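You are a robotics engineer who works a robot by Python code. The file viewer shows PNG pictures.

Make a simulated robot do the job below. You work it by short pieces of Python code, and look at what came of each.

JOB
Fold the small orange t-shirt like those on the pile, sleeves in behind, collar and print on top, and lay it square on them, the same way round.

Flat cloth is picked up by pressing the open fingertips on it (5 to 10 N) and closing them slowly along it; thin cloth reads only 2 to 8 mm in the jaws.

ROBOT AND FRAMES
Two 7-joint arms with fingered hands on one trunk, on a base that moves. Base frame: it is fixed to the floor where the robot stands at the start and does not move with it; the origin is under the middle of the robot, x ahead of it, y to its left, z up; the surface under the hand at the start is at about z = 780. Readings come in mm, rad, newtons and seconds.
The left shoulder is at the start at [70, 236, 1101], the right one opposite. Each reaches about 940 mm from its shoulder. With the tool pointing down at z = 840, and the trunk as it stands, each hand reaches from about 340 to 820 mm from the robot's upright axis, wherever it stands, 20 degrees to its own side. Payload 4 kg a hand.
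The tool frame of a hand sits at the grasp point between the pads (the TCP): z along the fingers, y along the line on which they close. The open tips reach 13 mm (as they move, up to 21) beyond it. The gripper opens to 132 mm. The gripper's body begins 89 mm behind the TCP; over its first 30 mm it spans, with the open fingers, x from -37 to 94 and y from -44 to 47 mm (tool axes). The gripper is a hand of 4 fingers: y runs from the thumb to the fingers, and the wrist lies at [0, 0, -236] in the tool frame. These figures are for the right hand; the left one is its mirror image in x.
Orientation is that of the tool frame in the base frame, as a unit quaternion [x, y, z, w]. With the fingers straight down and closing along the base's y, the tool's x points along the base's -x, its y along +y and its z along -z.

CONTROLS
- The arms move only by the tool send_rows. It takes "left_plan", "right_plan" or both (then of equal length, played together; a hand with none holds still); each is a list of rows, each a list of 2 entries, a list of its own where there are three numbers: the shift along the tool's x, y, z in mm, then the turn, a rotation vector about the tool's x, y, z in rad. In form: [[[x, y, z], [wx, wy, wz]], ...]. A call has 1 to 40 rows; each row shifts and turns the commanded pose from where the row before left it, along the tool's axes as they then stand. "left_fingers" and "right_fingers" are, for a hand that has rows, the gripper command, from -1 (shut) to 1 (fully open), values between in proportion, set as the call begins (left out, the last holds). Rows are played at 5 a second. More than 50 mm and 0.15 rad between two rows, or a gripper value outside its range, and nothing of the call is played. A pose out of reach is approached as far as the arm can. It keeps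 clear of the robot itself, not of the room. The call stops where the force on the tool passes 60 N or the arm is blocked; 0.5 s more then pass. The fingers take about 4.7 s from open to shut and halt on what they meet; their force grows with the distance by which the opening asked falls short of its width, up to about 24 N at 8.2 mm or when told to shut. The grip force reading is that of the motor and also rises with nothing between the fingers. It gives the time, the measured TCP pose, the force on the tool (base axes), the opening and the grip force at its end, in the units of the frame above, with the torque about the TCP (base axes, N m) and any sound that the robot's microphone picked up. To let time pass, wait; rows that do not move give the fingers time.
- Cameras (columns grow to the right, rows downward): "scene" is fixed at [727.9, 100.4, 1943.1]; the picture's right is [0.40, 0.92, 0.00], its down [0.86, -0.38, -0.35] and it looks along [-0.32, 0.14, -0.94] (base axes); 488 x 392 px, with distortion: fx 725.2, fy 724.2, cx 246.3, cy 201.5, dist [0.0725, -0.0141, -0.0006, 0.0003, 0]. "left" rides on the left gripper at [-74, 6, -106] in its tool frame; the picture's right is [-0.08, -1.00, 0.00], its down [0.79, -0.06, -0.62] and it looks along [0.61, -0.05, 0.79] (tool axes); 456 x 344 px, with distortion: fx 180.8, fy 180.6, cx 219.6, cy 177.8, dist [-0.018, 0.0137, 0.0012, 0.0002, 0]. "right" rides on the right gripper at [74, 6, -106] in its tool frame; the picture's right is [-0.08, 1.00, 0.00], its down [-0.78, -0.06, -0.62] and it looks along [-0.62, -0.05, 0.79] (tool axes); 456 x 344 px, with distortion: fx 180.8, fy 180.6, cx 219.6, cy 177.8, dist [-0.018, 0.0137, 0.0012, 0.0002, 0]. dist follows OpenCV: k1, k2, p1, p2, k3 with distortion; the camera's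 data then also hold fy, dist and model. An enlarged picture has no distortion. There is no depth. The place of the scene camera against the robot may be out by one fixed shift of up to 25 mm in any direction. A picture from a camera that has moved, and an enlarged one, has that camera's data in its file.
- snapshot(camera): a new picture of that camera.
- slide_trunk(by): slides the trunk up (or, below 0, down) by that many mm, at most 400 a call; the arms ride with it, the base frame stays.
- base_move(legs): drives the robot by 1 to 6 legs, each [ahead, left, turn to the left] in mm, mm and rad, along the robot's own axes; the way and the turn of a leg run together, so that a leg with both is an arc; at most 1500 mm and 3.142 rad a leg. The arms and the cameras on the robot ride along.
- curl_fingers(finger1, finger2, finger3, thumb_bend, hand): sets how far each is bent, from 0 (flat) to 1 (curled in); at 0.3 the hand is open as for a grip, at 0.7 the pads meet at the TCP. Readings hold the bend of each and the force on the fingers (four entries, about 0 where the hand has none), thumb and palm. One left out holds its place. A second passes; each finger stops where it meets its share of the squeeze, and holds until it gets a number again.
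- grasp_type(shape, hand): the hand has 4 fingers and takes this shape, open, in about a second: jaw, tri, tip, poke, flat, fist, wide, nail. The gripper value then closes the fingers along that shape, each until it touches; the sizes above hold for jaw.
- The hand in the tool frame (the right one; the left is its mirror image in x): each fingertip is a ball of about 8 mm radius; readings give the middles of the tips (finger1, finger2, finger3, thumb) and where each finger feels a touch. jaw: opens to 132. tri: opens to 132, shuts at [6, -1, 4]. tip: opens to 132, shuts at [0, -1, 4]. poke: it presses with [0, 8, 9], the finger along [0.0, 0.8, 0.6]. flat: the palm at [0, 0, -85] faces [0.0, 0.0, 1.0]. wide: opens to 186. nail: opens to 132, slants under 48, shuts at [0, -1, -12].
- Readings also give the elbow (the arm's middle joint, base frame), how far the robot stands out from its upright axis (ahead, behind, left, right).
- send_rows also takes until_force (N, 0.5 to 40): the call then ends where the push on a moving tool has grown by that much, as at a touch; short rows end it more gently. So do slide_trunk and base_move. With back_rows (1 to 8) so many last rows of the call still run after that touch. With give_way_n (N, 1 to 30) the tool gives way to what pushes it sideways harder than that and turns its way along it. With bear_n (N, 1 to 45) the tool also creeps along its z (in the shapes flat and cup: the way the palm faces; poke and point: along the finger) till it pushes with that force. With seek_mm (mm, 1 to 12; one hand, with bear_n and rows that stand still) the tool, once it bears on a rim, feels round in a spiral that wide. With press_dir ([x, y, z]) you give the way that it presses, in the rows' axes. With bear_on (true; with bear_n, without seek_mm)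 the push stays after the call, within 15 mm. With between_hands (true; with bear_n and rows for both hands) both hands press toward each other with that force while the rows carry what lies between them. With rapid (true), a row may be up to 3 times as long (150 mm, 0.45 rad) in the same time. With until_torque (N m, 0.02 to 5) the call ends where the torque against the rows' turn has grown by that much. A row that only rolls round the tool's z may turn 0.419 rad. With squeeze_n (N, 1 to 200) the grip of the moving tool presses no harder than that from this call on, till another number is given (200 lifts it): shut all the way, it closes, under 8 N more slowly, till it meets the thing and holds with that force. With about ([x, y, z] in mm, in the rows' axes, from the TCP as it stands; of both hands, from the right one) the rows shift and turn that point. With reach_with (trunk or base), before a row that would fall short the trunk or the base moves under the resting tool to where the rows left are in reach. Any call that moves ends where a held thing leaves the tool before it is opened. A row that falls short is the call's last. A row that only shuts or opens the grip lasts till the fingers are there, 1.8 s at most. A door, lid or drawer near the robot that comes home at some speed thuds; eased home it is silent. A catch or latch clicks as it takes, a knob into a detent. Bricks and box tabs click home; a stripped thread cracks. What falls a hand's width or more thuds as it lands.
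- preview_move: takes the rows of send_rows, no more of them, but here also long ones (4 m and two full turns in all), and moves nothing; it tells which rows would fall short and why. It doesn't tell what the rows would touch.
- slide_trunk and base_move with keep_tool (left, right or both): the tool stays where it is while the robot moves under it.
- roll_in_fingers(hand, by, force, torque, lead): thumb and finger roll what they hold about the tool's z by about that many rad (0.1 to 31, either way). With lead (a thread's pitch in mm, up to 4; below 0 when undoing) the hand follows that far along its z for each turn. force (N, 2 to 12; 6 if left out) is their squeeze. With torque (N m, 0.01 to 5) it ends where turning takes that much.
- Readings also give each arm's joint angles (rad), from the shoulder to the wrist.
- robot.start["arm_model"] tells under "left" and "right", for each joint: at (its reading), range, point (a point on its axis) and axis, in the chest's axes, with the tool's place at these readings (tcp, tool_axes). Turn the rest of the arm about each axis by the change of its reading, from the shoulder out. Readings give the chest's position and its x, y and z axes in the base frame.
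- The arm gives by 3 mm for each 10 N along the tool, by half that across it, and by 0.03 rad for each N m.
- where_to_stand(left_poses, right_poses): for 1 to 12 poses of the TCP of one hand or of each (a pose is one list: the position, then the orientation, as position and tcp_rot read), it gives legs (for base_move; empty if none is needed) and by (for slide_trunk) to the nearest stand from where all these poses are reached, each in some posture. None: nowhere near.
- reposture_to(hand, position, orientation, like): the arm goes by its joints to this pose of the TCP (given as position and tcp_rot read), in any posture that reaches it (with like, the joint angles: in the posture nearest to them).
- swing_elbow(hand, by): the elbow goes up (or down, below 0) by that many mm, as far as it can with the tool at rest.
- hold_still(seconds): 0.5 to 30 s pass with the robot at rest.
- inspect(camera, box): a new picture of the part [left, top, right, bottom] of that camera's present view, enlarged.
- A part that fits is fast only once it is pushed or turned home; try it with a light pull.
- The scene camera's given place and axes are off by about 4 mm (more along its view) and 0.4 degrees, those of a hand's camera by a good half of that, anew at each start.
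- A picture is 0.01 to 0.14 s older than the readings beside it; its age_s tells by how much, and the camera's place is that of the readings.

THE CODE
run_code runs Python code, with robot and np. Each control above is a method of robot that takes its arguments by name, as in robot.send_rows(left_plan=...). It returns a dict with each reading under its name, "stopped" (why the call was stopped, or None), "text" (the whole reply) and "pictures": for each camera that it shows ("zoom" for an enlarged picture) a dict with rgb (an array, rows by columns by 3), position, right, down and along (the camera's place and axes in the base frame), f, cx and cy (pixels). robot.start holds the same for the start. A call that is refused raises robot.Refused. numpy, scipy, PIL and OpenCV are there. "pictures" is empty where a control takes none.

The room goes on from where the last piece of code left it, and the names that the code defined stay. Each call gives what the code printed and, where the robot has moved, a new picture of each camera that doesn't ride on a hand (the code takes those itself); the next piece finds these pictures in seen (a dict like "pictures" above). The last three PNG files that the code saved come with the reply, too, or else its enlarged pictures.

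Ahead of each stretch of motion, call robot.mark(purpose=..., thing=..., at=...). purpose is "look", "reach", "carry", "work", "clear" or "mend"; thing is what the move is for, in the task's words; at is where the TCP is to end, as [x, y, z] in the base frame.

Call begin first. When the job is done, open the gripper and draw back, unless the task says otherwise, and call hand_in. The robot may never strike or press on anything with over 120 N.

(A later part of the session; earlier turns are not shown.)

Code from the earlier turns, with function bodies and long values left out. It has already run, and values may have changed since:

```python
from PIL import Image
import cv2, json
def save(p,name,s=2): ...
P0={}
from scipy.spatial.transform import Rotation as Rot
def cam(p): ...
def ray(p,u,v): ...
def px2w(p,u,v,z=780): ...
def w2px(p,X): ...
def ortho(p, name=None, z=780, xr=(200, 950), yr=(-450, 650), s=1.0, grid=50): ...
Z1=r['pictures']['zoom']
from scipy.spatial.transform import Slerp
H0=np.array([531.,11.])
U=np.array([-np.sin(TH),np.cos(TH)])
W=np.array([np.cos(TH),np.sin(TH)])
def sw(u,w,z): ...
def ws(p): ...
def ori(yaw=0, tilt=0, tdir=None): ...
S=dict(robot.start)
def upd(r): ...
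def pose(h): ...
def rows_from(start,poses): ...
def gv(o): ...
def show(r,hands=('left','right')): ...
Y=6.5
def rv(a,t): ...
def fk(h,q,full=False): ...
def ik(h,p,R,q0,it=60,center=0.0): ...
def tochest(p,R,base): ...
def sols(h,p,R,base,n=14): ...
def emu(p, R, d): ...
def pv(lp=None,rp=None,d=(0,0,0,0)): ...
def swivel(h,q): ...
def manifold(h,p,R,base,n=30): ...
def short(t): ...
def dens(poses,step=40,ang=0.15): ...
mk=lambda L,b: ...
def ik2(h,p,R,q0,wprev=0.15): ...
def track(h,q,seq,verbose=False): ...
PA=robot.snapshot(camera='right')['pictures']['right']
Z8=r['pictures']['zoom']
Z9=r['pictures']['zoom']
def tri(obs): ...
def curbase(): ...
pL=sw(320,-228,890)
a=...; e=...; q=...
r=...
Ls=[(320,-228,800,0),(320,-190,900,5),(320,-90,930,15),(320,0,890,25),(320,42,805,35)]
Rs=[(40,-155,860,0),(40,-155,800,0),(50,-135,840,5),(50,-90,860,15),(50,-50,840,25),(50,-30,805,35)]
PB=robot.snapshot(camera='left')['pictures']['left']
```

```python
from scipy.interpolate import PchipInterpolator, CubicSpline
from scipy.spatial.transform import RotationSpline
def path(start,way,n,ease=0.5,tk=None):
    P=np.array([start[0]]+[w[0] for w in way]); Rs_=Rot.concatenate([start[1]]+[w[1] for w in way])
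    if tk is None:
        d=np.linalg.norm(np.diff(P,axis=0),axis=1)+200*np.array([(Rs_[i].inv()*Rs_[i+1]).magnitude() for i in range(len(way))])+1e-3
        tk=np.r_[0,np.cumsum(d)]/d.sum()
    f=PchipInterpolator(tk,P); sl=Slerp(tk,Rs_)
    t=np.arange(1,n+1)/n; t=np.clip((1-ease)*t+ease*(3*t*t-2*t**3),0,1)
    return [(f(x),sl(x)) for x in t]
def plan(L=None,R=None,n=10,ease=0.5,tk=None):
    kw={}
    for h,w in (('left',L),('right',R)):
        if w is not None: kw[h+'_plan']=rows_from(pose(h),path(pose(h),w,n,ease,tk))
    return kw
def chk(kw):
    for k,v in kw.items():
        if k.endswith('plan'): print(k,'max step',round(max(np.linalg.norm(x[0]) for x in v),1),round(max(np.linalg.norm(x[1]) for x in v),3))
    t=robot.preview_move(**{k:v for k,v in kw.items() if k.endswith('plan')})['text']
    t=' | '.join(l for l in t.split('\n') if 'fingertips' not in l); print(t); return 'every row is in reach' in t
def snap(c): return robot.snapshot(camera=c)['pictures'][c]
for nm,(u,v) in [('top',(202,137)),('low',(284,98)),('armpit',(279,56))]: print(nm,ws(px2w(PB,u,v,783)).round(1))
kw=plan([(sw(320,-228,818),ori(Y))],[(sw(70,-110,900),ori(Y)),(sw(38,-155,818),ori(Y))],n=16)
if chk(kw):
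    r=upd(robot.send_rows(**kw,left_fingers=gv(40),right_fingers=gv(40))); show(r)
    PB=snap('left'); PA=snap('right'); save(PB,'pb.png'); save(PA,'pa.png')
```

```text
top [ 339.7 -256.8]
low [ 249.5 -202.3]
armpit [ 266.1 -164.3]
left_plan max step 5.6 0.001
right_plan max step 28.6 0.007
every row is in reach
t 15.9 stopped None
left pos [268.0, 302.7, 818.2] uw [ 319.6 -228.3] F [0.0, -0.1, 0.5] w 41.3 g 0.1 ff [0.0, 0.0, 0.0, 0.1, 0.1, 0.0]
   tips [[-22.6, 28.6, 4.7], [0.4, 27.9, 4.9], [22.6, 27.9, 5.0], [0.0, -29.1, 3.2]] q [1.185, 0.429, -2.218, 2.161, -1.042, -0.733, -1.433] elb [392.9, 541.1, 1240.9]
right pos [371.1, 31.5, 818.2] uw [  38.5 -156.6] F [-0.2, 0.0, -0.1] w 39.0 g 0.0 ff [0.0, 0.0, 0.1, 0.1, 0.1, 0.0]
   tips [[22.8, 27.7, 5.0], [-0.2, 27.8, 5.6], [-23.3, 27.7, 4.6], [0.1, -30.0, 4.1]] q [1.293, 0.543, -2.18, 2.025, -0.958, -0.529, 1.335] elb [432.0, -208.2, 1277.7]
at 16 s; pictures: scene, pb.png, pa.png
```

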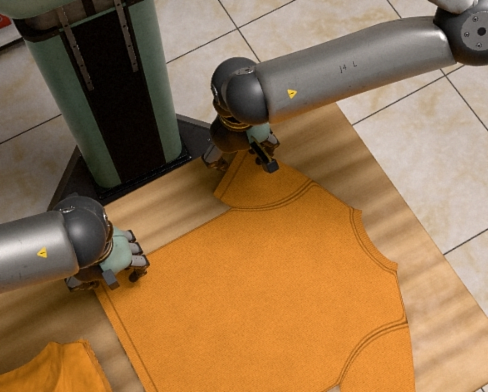

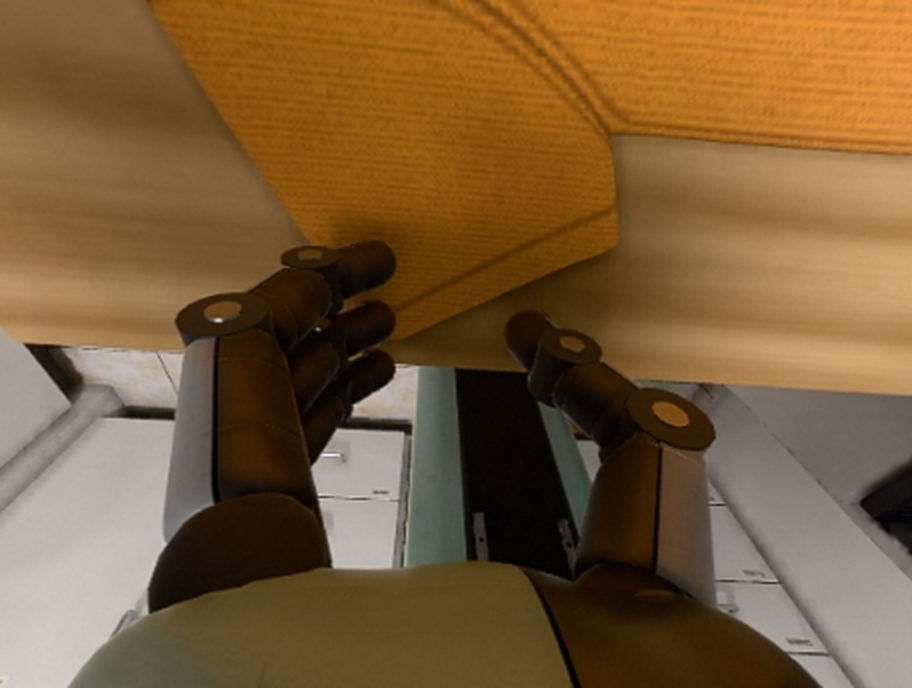

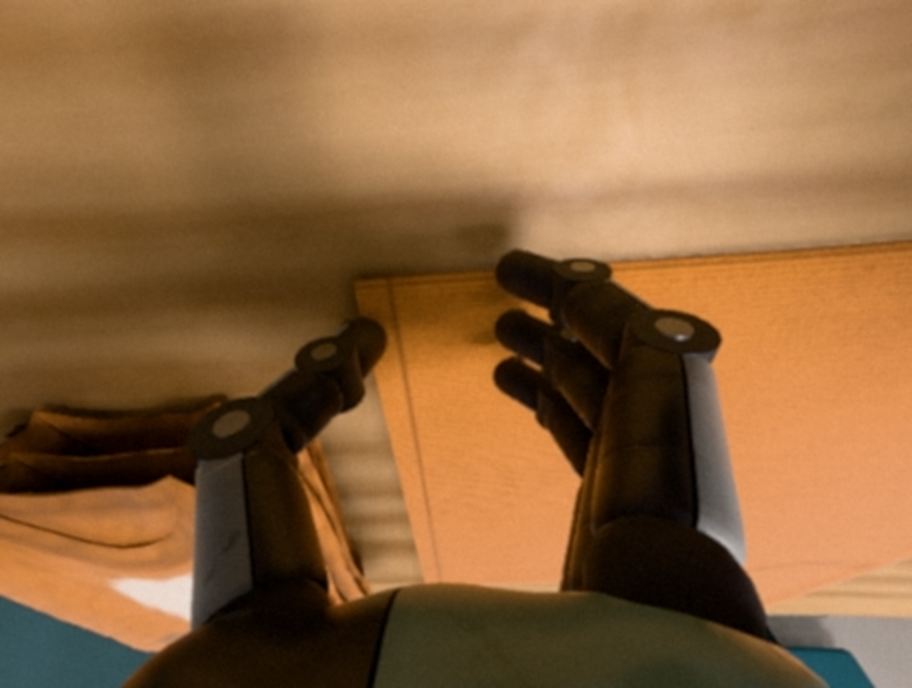

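```python
def tipsw(h):
    p,R=pose(h); return p+R.apply(np.array(S[h+'_fingertips']))
def overlay(p,pts,name,s=2):
    im=cv2.resize(np.asarray(p['rgb']).astype(np.uint8),None,fx=s,fy=s,interpolation=cv2.INTER_CUBIC)
    for X in pts:
        u,v=w2px(p,np.array(X)); cv2.circle(im,(int((u+.5)*s),int((v+.5)*s)),4,(0,255,255),1)
    Image.fromarray(im).save(name)
for z in (780,783,786):
    print(z,[ws(px2w(PB,u,v,z)).round(1) for u,v in [(196,170),(309,122),(305,67),(100,50),(150,118)]],[ws(px2w(PA,u,v,z)).round(1) for u,v in [(177,140),(400,124)]])
for h,p in (('left',PB),('right',PA)):
    t=tipsw(h); print(h,[ws(x).round(1) for x in t],t[:,2].round(1)); g=t.copy(); g[:,2]=783
    overlay(p,list(t)+list(g),h+'.png')
```

```text
780 [array([ 340.2, -258.5]), array([ 248.1, -202.9]), array([ 265.5, -165.4]), array([ 402.8, -166.6]), array([ 377.2, -209.7])] [array([   2.2, -163.4]), array([ 187.6, -162.6])]
783 [array([ 339.9, -256.3]), array([ 249.7, -201.8]), array([ 266.7, -165.1]), array([ 401.2, -166.3]), array([ 376.1, -208.6])] [array([   3.1, -164.8]), array([ 184.6, -164. ])]
786 [array([ 339.6, -254.2]), array([ 251.3, -200.8]), array([ 268. , -164.9]), array([ 399.6, -166.1]), array([ 375.1, -207.4])] [array([   4. , -166.2]), array([ 181.7, -165.4])]
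left [array([ 348.2, -205.7]), array([ 347.5, -228.7]), array([ 347.5, -250.9]), array([ 290.5, -228.3])] [813.6 813.3 813.1 815. ]
right [array([  66.3, -179.2]), array([  66.3, -156.2]), array([  66. , -133.1]), array([   8.5, -156.8])] [813.2 812.6 813.6 814.1]
at 16 s; pictures: left.png, right.png
```

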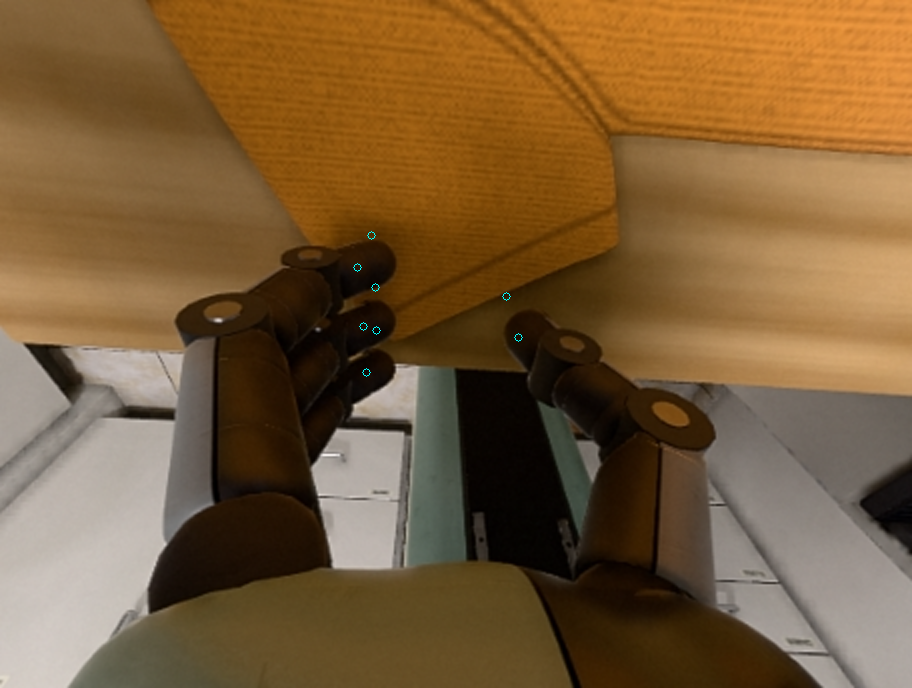

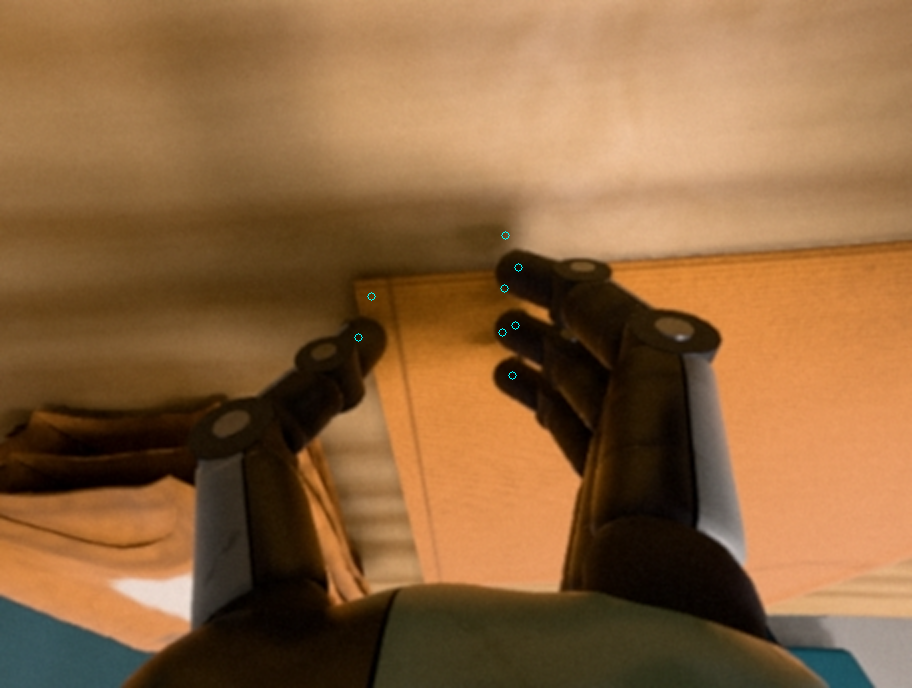

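```python
Og=ori(Y,1.5,-U)
kw=plan([(sw(330,-226,803),Og),(sw(330,-226,790),Og)],[(sw(41,-153,803),Og),(sw(41,-153,790),Og)],n=7,ease=0,tk=[0,3/7,1])
r=upd(robot.send_rows(**kw,until_force=3)); show(r)
Z=[[0,0,0],[0,0,0]]
r=upd(robot.send_rows(left_plan=[Z]*4,right_plan=[Z]*4,bear_n=7)); show(r); print(r['text'][-400:])
```

```text
t 17.8 stopped stopped in row 6 (right hand): the force on the tool changed by as much as was asked; the commanded pose now lies on the row's line, as far along as the tool got
left pos [269.3, 313.8, 797.4] uw [ 330.5 -225.7] F [0.0, 0.1, 1.7] w 39.7 g 0.0 ff [0.0, 0.0, 0.0, 0.0, 0.1, 0.0]
   tips [[-22.6, 28.6, 4.7], [0.4, 27.9, 4.9], [22.6, 27.9, 5.0], [-0.3, -29.1, 3.9]] q [1.155, 0.435, -2.241, 2.1, -1.004, -0.742, -1.496] elb [386.9, 543.0, 1231.8]
right pos [373.9, 34.7, 798.0] uw [  41.3 -153.4] F [-0.6, 0.0, 1.3] w 39.0 g 0.1 ff [0.1, 0.0, 0.0, 0.0, 0.1, 0.1]
   tips [[22.8, 27.7, 5.0], [-0.2, 27.8, 5.6], [-23.3, 27.7, 4.6], [-0.5, -29.2, 3.6]] q [1.25, 0.552, -2.187, 1.967, -0.881, -0.534, 1.239] elb [426.0, -210.9, 1265.8]
t 19.1 stopped None
left pos [269.2, 313.5, 796.6] uw [ 330.2 -225.9] F [0.9, 0.3, 8.4] w 40.3 g 0.0 ff [0.0, 0.0, 0.0, 0.0, 0.0, 0.1]
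   tips [[-22.6, 28.6, 4.7], [0.4, 27.9, 4.9], [22.6, 27.9, 5.0], [-0.3, -29.6, 3.9]] q [1.154, 0.438, -2.241, 2.096, -0.995, -0.74, -1.506] elb [386.9, 543.9, 1230.9]
right pos [374.6, 34.7, 796.7] uw [  41.3 -152.7] F [-0.7, -0.4, 5.9] w 40.6 g 0.0 ff [0.0, 0.1, 0.0, 0.0, 0.0, 0.1]
   tips [[22.8, 27.7, 5.0], [-0.2, 27.8, 5.6], [-23.3, 27.7, 4.6], [0.1, -29.8, 2.6]] q [1.248, 0.548, -2.185, 1.96, -0.885, -0.534, 1.241] elb [426.0, -209.9, 1265.0]
26.0, -209.9, 1265.0]
left joints allow a turn about the tool's z of: [1.571, -4.712]
right joints allow a turn about the tool's z of: [1.92, -4.363]
trunk travel left (down, up): [-860.0, 80.0]
robot x, y, heading: [49.0, 164.2, 0.054]
stands out: [440.0, 290.0, 440.0, 470.0]
chest position: [50.6, 164.9, 1380.6]
chest axes: [[0.9985, 0.054, -0.0022], [-0.054, 0.9985, 0.0], [0.0022, 0.0002, 1.0]]
at 20 s; pictures: scene
```

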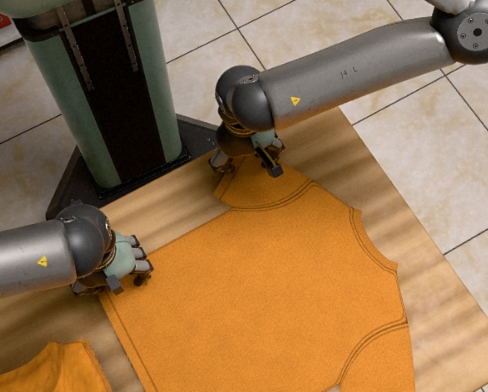

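```python
def slide_rows(h,d,n,rest):
    p,R=pose(h); v=R.inv().apply(np.array(d,float))/n
    return [[list(map(float,v)),[0,0,0]]]*n+[Z]*rest
U3=np.r_[U,0]; W3=np.r_[W,0]
r=upd(robot.send_rows(left_plan=slide_rows('left',-4*U3,7,4),right_plan=slide_rows('right',13*U3,7,4),left_fingers=-1,right_fingers=-1,bear_n=7)); show(r)
PB=snap('left'); PA=snap('right'); save(PB,'pb.png'); save(PA,'pa.png')
```

```text
t 22.4 stopped None
left pos [270.9, 308.8, 796.1] uw [ 325.3 -224.7] F [0.3, -1.5, 6.9] w 0.0 g 24.2 ff [0.1, 0.1, 0.1, 0.0, 0.0, 0.0]
   tips [[-22.9, -1.0, 2.8], [0.3, 5.9, 5.2], [23.0, -2.3, 2.3], [-0.3, -9.6, 2.4]] q [1.15, 0.417, -2.232, 2.084, -1.018, -0.731, -1.482] elb [389.0, 537.1, 1230.0]
right pos [374.2, 47.8, 796.9] uw [  54.3 -151.6] F [0.3, -1.5, 5.7] w 0.0 g 23.7 ff [0.0, 0.0, 0.0, 0.0, 0.1, 0.0]
   tips [[23.7, -8.4, 0.3], [-0.3, 8.2, 5.8], [-23.8, -6.6, 1.9], [-0.2, -9.2, 2.2]] q [1.237, 0.518, -2.169, 1.951, -0.897, -0.536, 1.264] elb [429.0, -200.0, 1260.8]
at 23 s; pictures: scene, pb.png, pa.png
```

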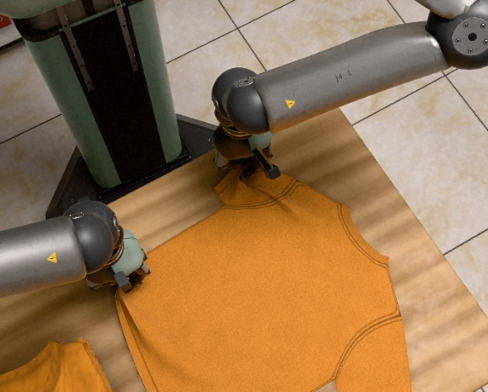

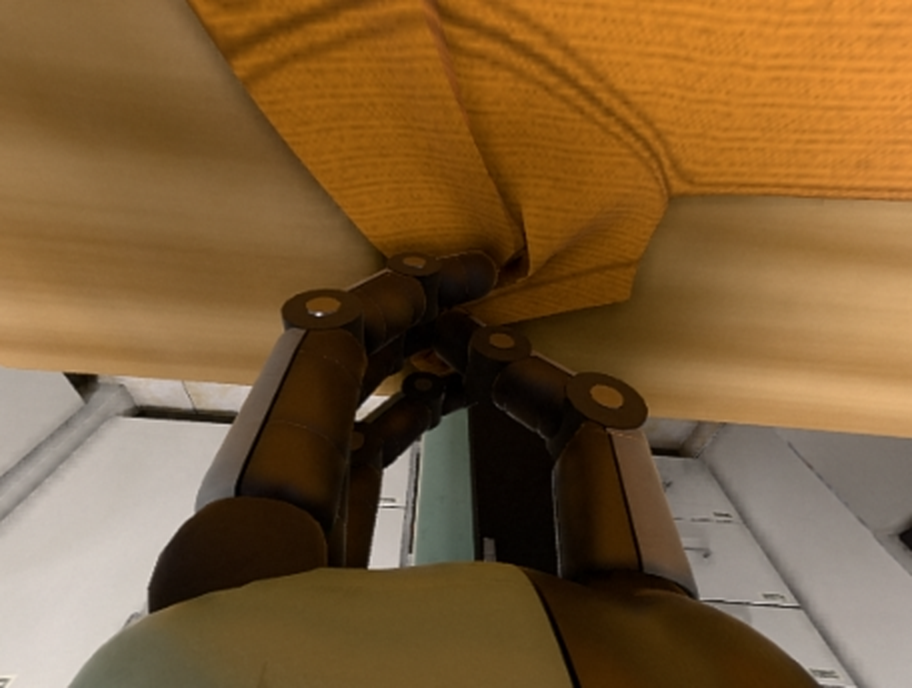

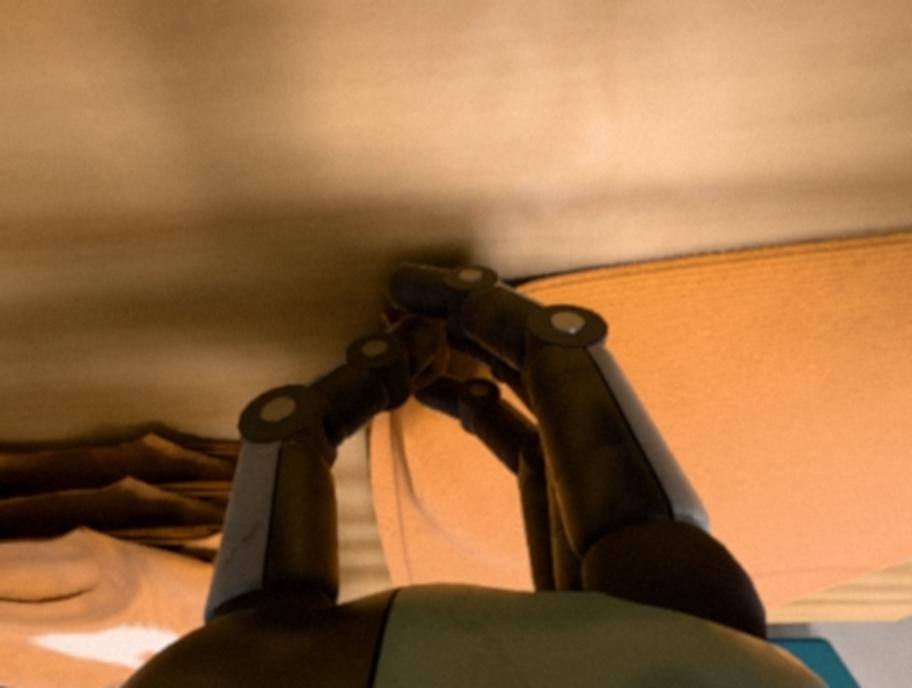

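```python
r=robot.inspect(camera='left',box=[170,100,300,200]); save(r['pictures']['zoom'],'z1.png',2)
r=robot.inspect(camera='right',box=[160,120,280,210]); save(r['pictures']['zoom'],'z2.png',2)
SO=np.array([5.,4.,0])  # scene camera offset against the hand cameras
def scn(box=None):
    p=dict(robot.inspect(camera='scene',box=box)['pictures']['zoom'] if box else snap('scene')); p['position']=np.array(p['position'])+SO; return p
def orthoS(p,name=None,z=783,ur=(-120,540),wr=(-320,300),s=1.5,grid=50,lines=()):
    # shirt frame: up = +w, left = +u
    wsx=np.arange(wr[1],wr[0],-1/s); us=np.arange(ur[1],ur[0],-1/s)
    Wg,Ug=np.meshgrid(wsx,us,indexing='ij')
    X=H0[0]+Ug*U[0]+Wg*W[0]; Yy=H0[1]+Ug*U[1]+Wg*W[1]
    u,v=w2px(p,np.stack([X,Yy,np.full_like(X,z)],-1))
    im=cv2.remap(np.asarray(p['rgb']).astype(np.uint8),u.astype(np.float32),v.astype(np.float32),cv2.INTER_CUBIC)
    ov=im.copy()
    for x in range(int(np.ceil(wr[0]/grid))*grid,int(wr[1])+1,grid):
        r=int(round((wr[1]-x)*s)); cv2.line(ov,(0,r),(im.shape[1],r),(0,80,255),1)
    for y in range(int(np.ceil(ur[0]/grid))*grid,int(ur[1])+1,grid):
        c=int(round((ur[1]-y)*s)); cv2.line(ov,(c,0),(c,im.shape[0]),(0,80,255),1)
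    im=cv2.addWeighted(ov,0.25,im,0.75,0)
    for x in range(int(np.ceil(wr[0]/grid))*grid,int(wr[1])+1,grid): cv2.putText(im,str(x),(2,int((wr[1]-x)*s)-2),0,0.4,(0,255,255),1)
    for y in range(int(np.ceil(ur[0]/grid))*grid,int(ur[1])+1,grid): cv2.putText(im,str(y),(int((ur[1]-y)*s)+1,12),0,0.4,(0,255,255),1)
    if name: Image.fromarray(im).save(name)
    return im
orthoS(scn(),'os.png');
```

```text
at 23 s; pictures: z1.png, z2.png, os.png
```

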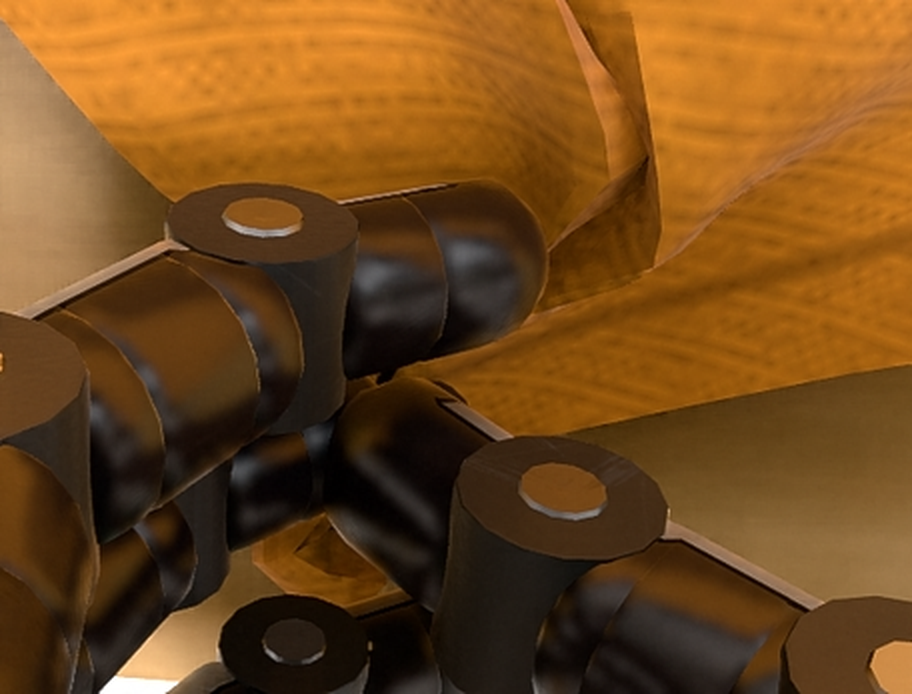

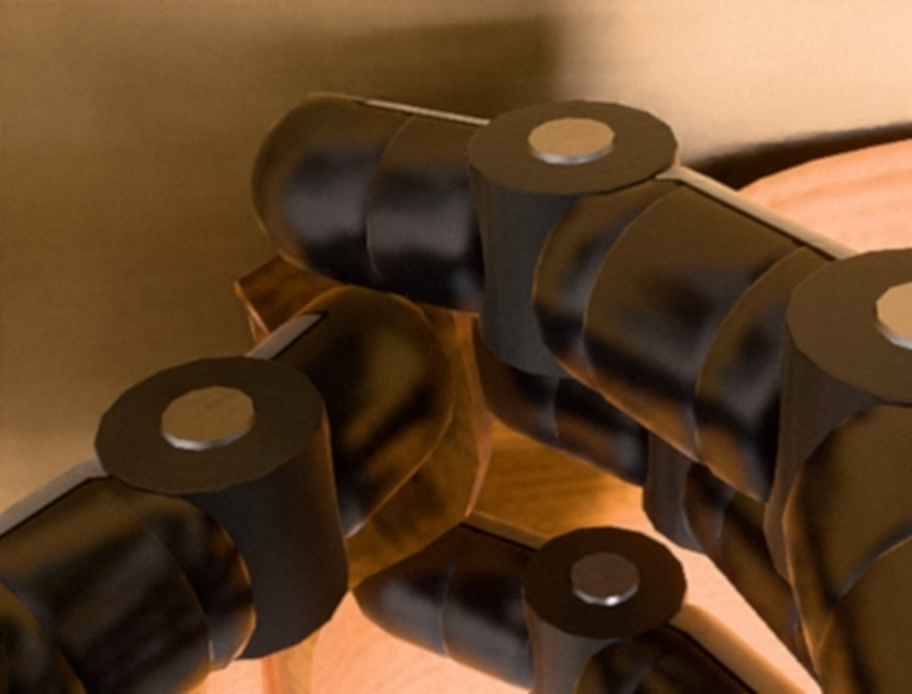

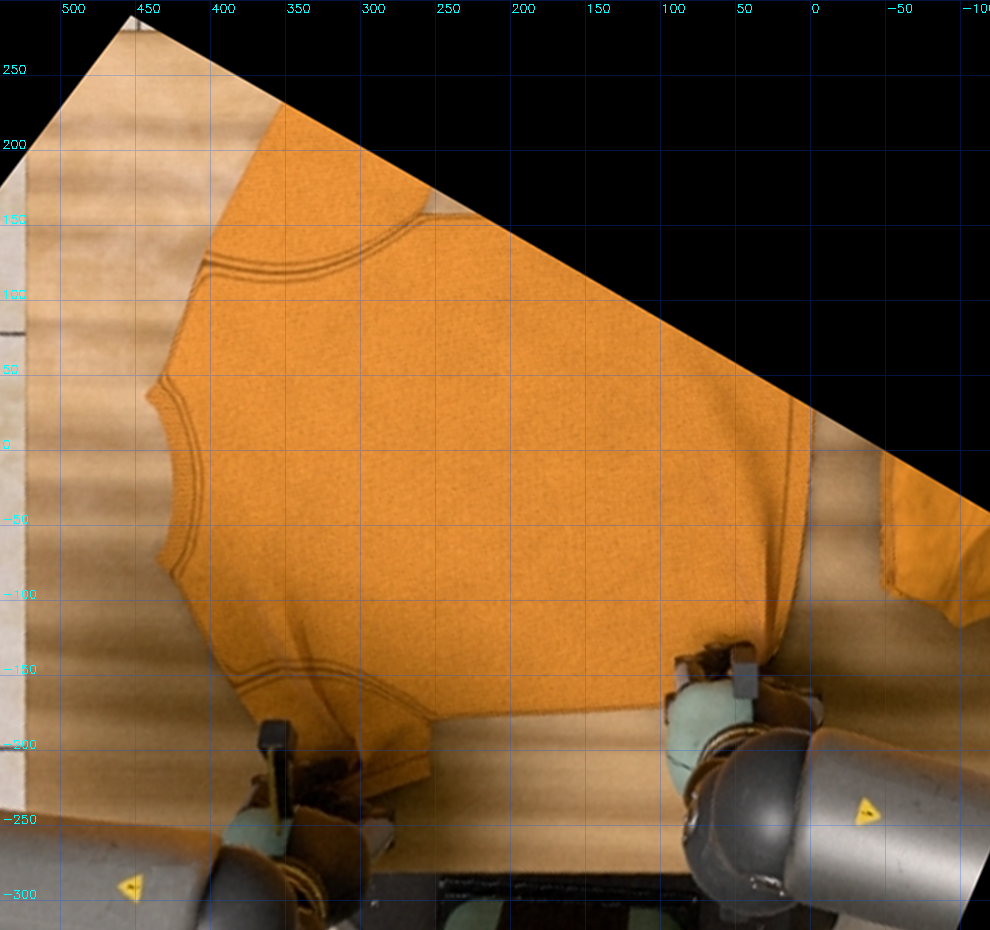

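```python
def O(t,yaw=Y): return ori(yaw,t,W) 
LA=[(sw(325,-205,830),O(0)),(sw(325,-165,875),O(5)),(sw(325,-104,903),O(15)),(sw(326,-40,880),O(26)),(sw(326,5,838),O(33)),(sw(326,24,813),O(35))]
RA=[(sw(54,-143,812),O(0)),(sw(53,-123,833),O(5)),(sw(53,-92,845),O(15)),(sw(52,-63,836),O(26)),(sw(52,-44,821),O(33)),(sw(52,-36,813),O(35))]
print(short(pv(LA,RA)))
robot.mark(purpose='work',thing='fold the near side and sleeve of the t-shirt in',at=list(map(float,LA[-1][0])))
kw=plan(LA[:2],RA[:2],n=7,ease=0.4,tk=[0,.42,1])
r=upd(robot.send_rows(**kw)); show(r)
PB=snap('left'); PA=snap('right'); save(PB,'pb.png'); save(PA,'pa.png')
```

```text
left : row 6 (row 6: joint 3 at its end ; short by 9.0 mm and 0.017 rad; ; )
t 25.4 stopped None
left pos [329.7, 316.6, 873.4] uw [ 326.4 -165.4] F [0.1, 0.0, 0.2] w 0.0 g 3.3 ff [0.0, 0.0, 0.0, 0.1, 0.0, 0.0]
   tips [[-23.1, 0.6, 4.2], [0.0, 7.2, 7.1], [23.4, -0.5, 3.5], [0.3, -7.0, 1.0]] q [1.368, 0.541, -2.103, 2.168, -1.107, -0.407, -1.525] elb [398.2, 576.0, 1303.0]
right pos [401.9, 49.1, 830.5] uw [  52.5 -124. ] F [0.1, 0.4, 0.0] w 0.0 g 24.0 ff [0.1, 0.0, 0.0, 0.0, 0.0, 0.0]
   tips [[22.3, -10.7, -0.1], [0.1, 12.9, 9.0], [-23.5, -11.1, -1.0], [-0.1, -1.2, 0.1]] q [1.321, 0.499, -2.096, 1.909, -1.038, -0.328, 1.297] elb [441.9, -192.0, 1287.0]
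at 27 s; pictures: scene, pb.png, pa.png
```

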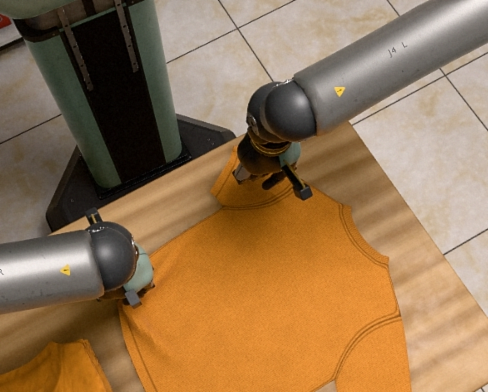

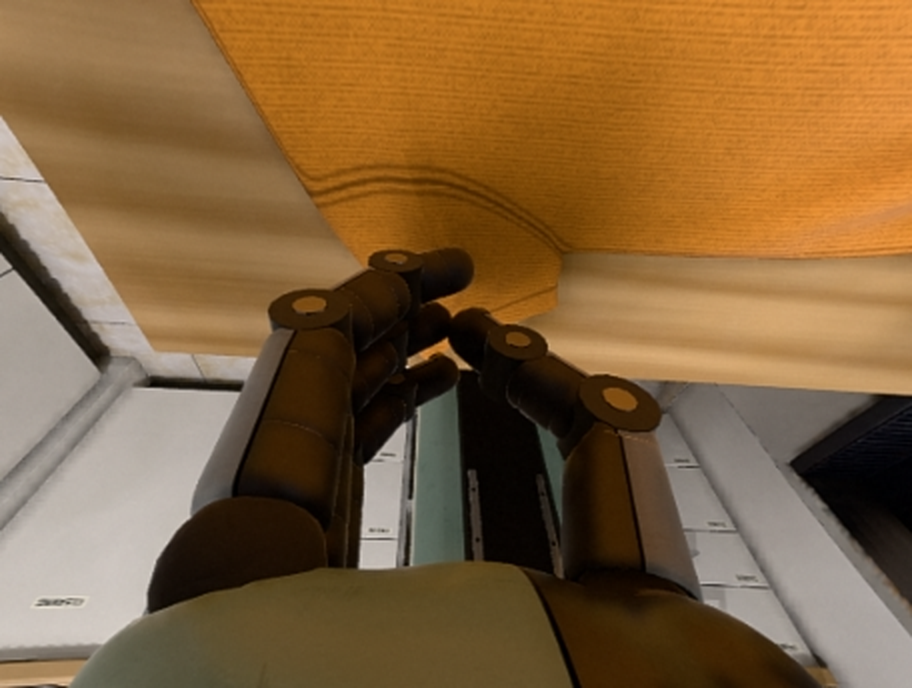

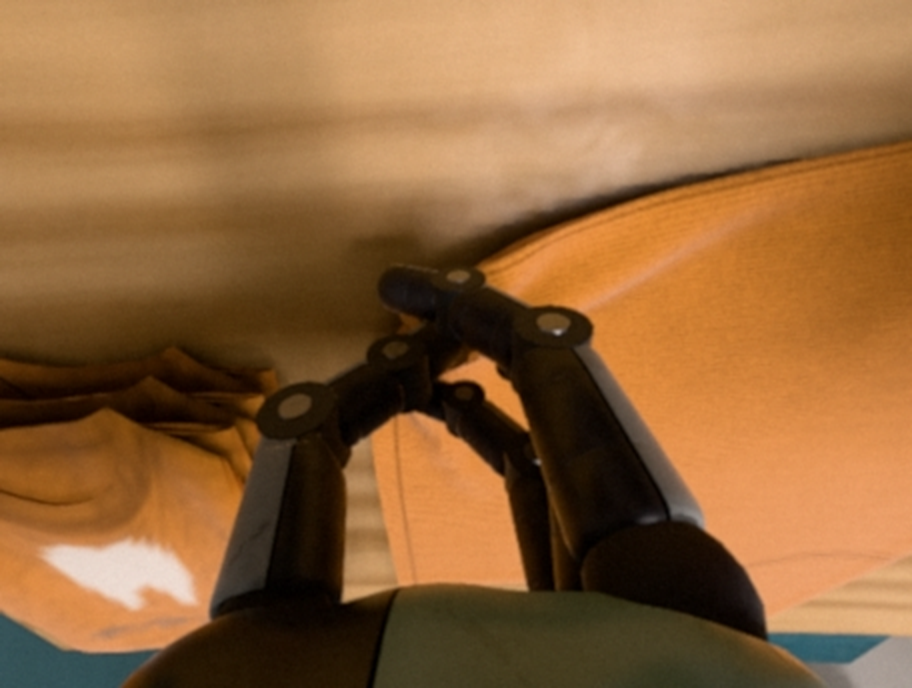

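```python
a=orthoS(PB,None,ur=(180,470),wr=(-300,-60),s=3,grid=25); Image.fromarray(a).save('ol.png')
orthoS(scn(),'os.png');
```

```text
at 28 s; pictures: ol.png, os.png
```

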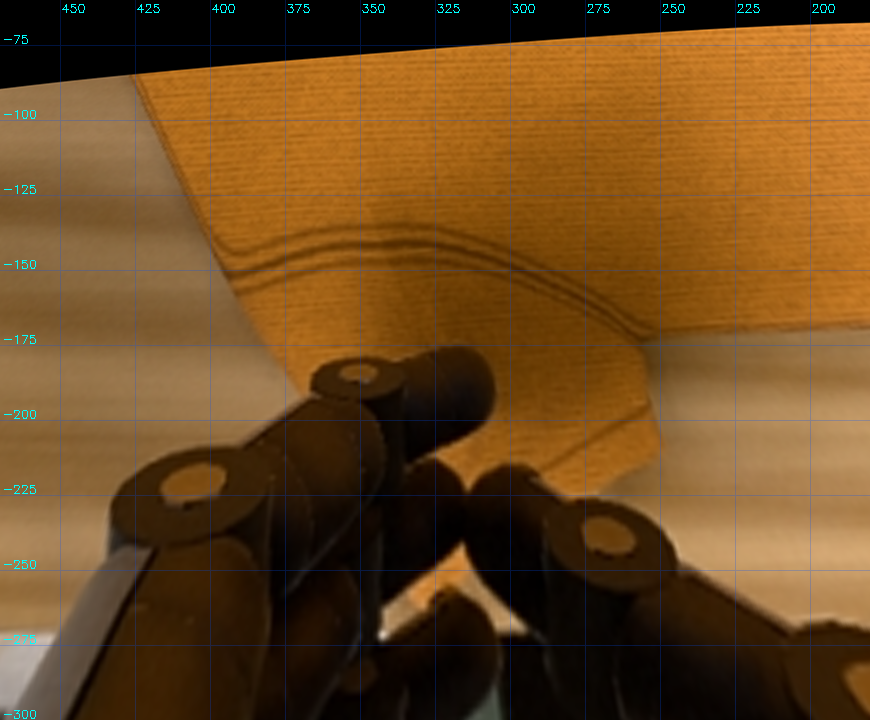

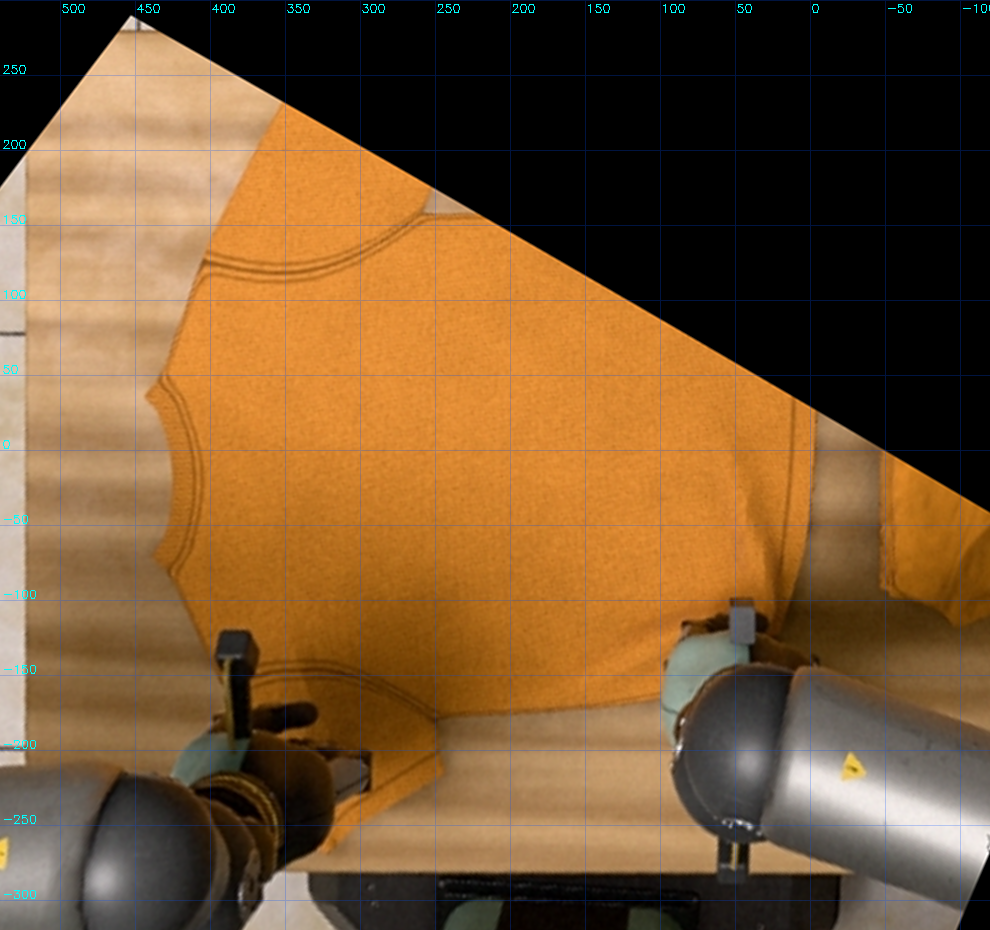

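```python
robot.mark(purpose='mend',thing='near sleeve of the t-shirt, pinched again after a miss',at=list(map(float,sw(314,-214,797))))
kw=plan([(sw(316,-205,835),ori(Y,1,-U)),(sw(314,-214,804),Og)],None,n=9,ease=0.6)
r=upd(robot.send_rows(**kw,left_fingers=gv(56))); show(r,['left'])
PB=snap('left'); t=tipsw('left'); g=t.copy(); g[:,2]=783; overlay(PB,list(g),'left.png')
```

```text
t 29.9 stopped None
left pos [283.0, 298.9, 803.9] uw [ 314.1 -213.8] F [0.3, -0.2, 0.2] w 56.3 g 0.1 ff [0.1, 0.0, 0.0, 0.0, 0.0, 0.0]
   tips [[-23.0, 35.6, 4.8], [-0.2, 36.4, 5.6], [23.4, 36.0, 5.6], [0.2, -38.0, 3.7]] q [1.178, 0.394, -2.213, 2.079, -1.035, -0.688, -1.463] elb [396.0, 530.1, 1238.1]
at 30 s; pictures: scene, left.png
```

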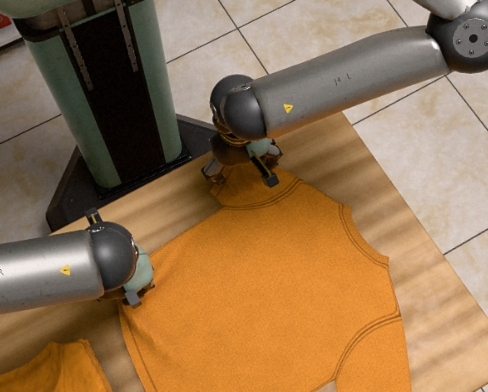

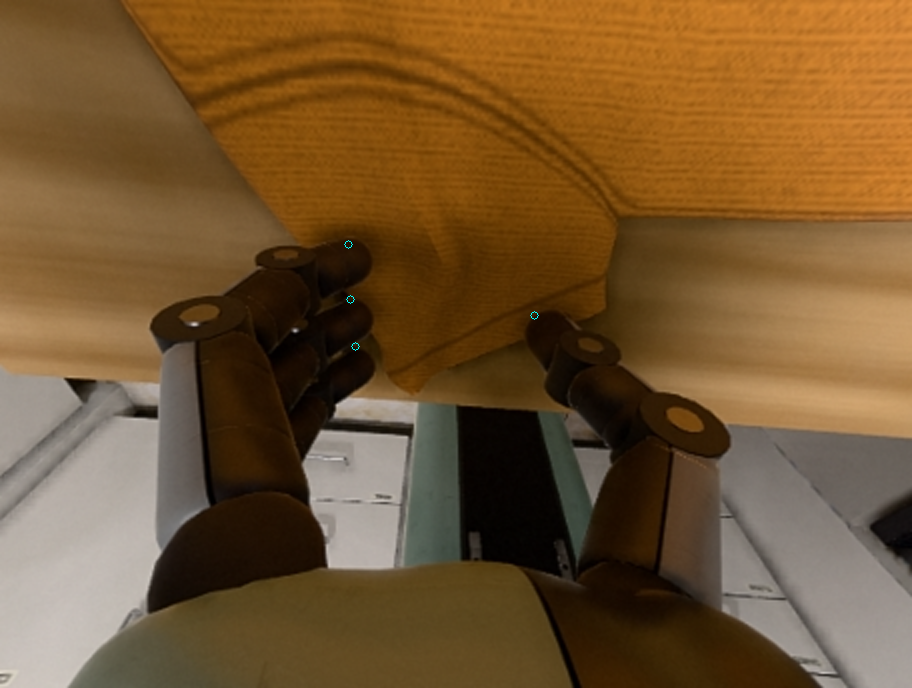

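```python
kw=plan([(sw(311,-212,799),Og)],None,n=2,ease=0)
r=upd(robot.send_rows(left_plan=kw['left_plan']+[Z]*4,bear_n=9)); show(r,['left'])
r=upd(robot.send_rows(left_plan=slide_rows('left',8*U3,10,4),left_fingers=-1,bear_n=9)); show(r,['left'])
PB=snap('left'); save(PB,'pb.png')
r=robot.inspect(camera='left',box=[170,100,300,200]); save(r['pictures']['zoom'],'z1.png',2)
orthoS(scn(),'os.png');
```

```text
t 31.3 stopped None
left pos [284.1, 295.6, 796.1] uw [ 310.7 -213.1] F [-1.1, 1.0, 10.1] w 55.0 g 0.0 ff [0.0, 0.1, 0.1, 0.1, 0.0, 0.0]
   tips [[-23.0, 35.6, 4.8], [-0.2, 36.4, 5.6], [23.4, 36.0, 5.6], [-0.2, -35.9, 3.9]] q [1.162, 0.384, -2.213, 2.047, -1.021, -0.691, -1.482] elb [395.0, 526.0, 1233.0]
t 37.4 stopped None
left pos [284.1, 302.0, 795.3] uw [ 317.1 -212.4] F [1.4, -2.8, 7.9] w 1.6 g 24.0 ff [0.0, 0.1, 0.1, 0.0, 0.0, 0.0]
   tips [[-23.0, -4.8, 0.6], [0.7, 7.8, 5.8], [23.0, -8.9, 0.5], [0.1, -10.9, 2.3]] q [1.164, 0.4, -2.222, 2.053, -1.012, -0.695, -1.494] elb [392.9, 532.1, 1233.9]
at 38 s; pictures: scene, pb.png, z1.png, os.png
```

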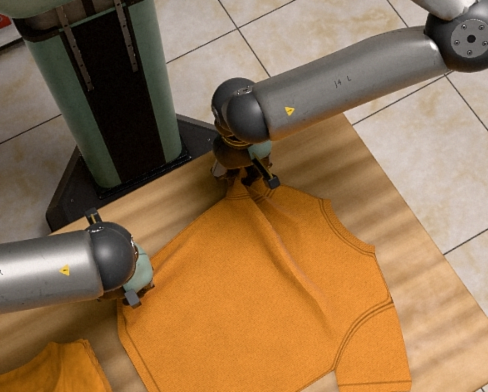

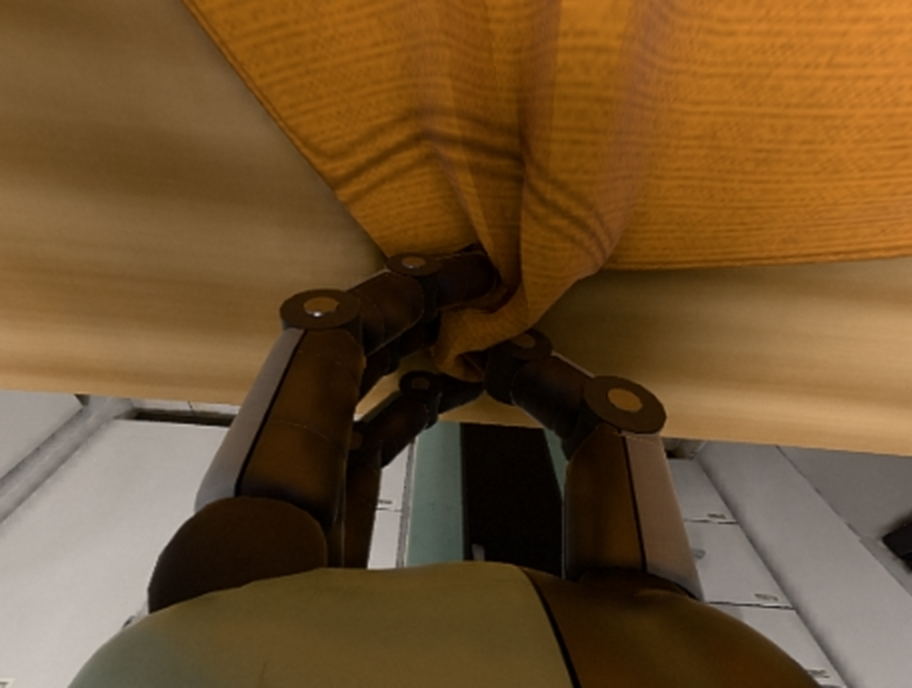

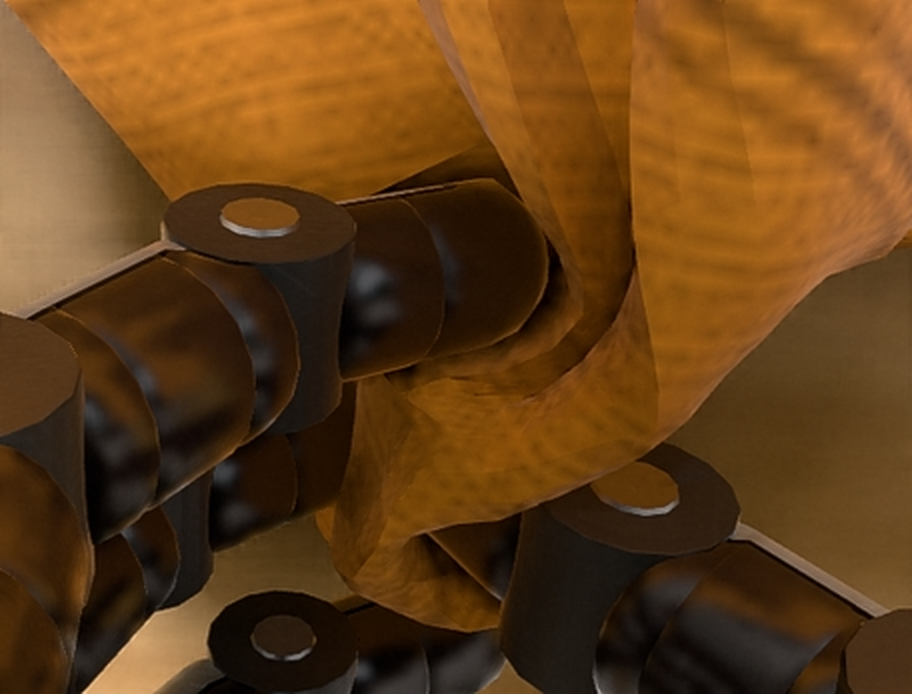

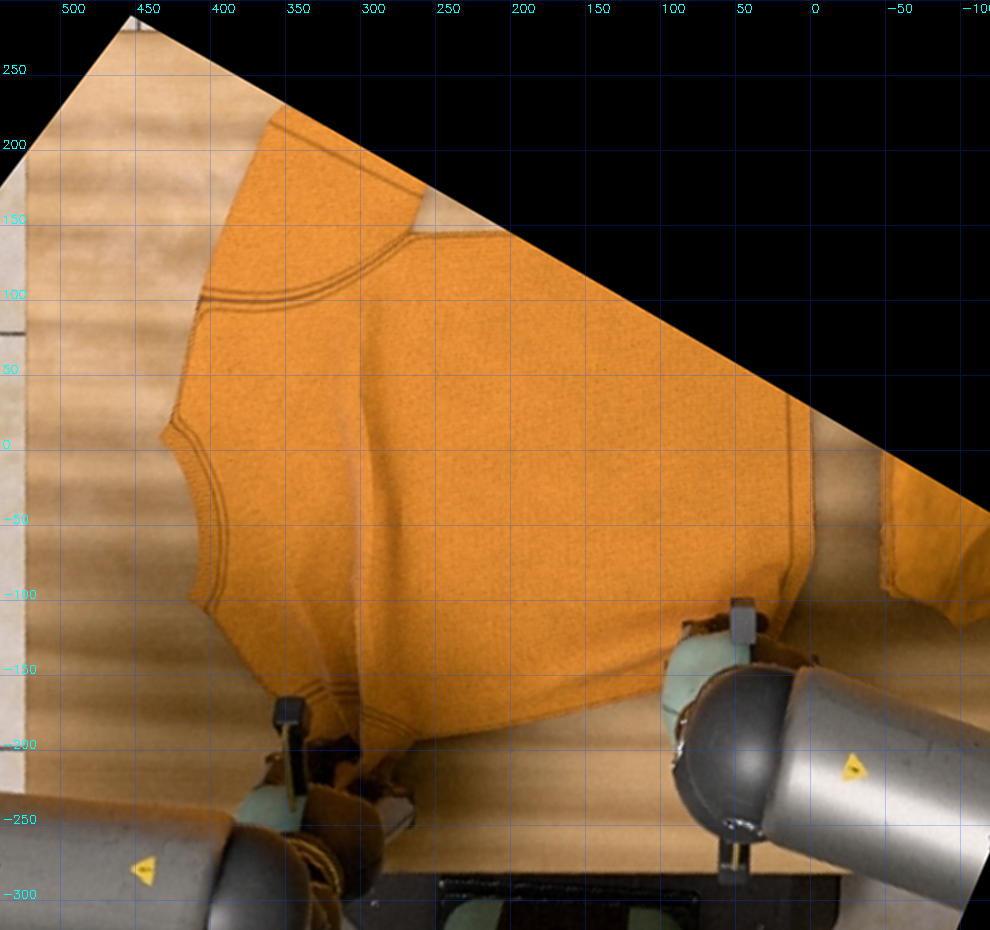

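```python
pL,_=pose('left'); pR,_=pose('right')
LA=[(sw(317,-196,826),O(0)),(sw(318,-163,860),O(6)),(sw(321,-117,876),O(15)),(sw(324,-72,861),O(25)),(sw(326,-42,835),O(32)),(sw(327,-28,816),O(35))]
RA=[(sw(52,-120,833),O(6)),(sw(52,-110,839),O(9)),(sw(52,-92,843),O(15)),(sw(52,-66,836),O(25)),(sw(52,-48,823),O(32)),(sw(52,-39,814),O(35))]
robot.mark(purpose='work',thing='fold the near side and sleeve of the t-shirt in',at=list(map(float,LA[-1][0])))
kw=plan(LA,RA,n=18,ease=0.5,tk=[0,.14,.33,.53,.73,.89,1])
if chk(kw):
    r=upd(robot.send_rows(**kw)); show(r)
    PB=snap('left'); PA=snap('right'); save(PB,'pb.png'); save(PA,'pa.png'); orthoS(scn(),'os.png')
```

```text
left_plan max step 17.3 0.06
right_plan max step 9.5 0.06
every row is in reach
t 42.3 stopped None
left pos [466.3, 334.7, 813.0] uw [328.9 -27.6] F [0.0, 0.5, 0.9] w 0.0 g 23.7 ff [0.0, 0.0, 0.0, 0.0, 0.0, 0.0]
   tips [[-22.4, -6.2, -0.6], [0.1, 11.3, 7.4], [23.0, -12.2, -1.0], [0.1, -5.2, 0.3]] q [1.276, 0.131, -2.229, 0.911, -1.232, 0.635, -2.302] elb [430.1, 441.9, 1262.2]
right pos [487.1, 58.2, 814.1] uw [ 51.9 -38.3] F [0.5, 0.0, -0.2] w 0.0 g 24.2 ff [0.1, 0.0, 0.0, 0.1, 0.1, 0.0]
   tips [[23.5, -11.9, -0.7], [0.1, 12.9, 9.0], [-23.3, -11.7, 0.2], [-0.4, 0.5, -1.2]] q [1.244, 0.007, -2.253, 0.756, -1.325, 0.654, 0.682] elb [451.0, -27.0, 1252.1]
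at 42 s; pictures: scene, pb.png, pa.png, os.png
```

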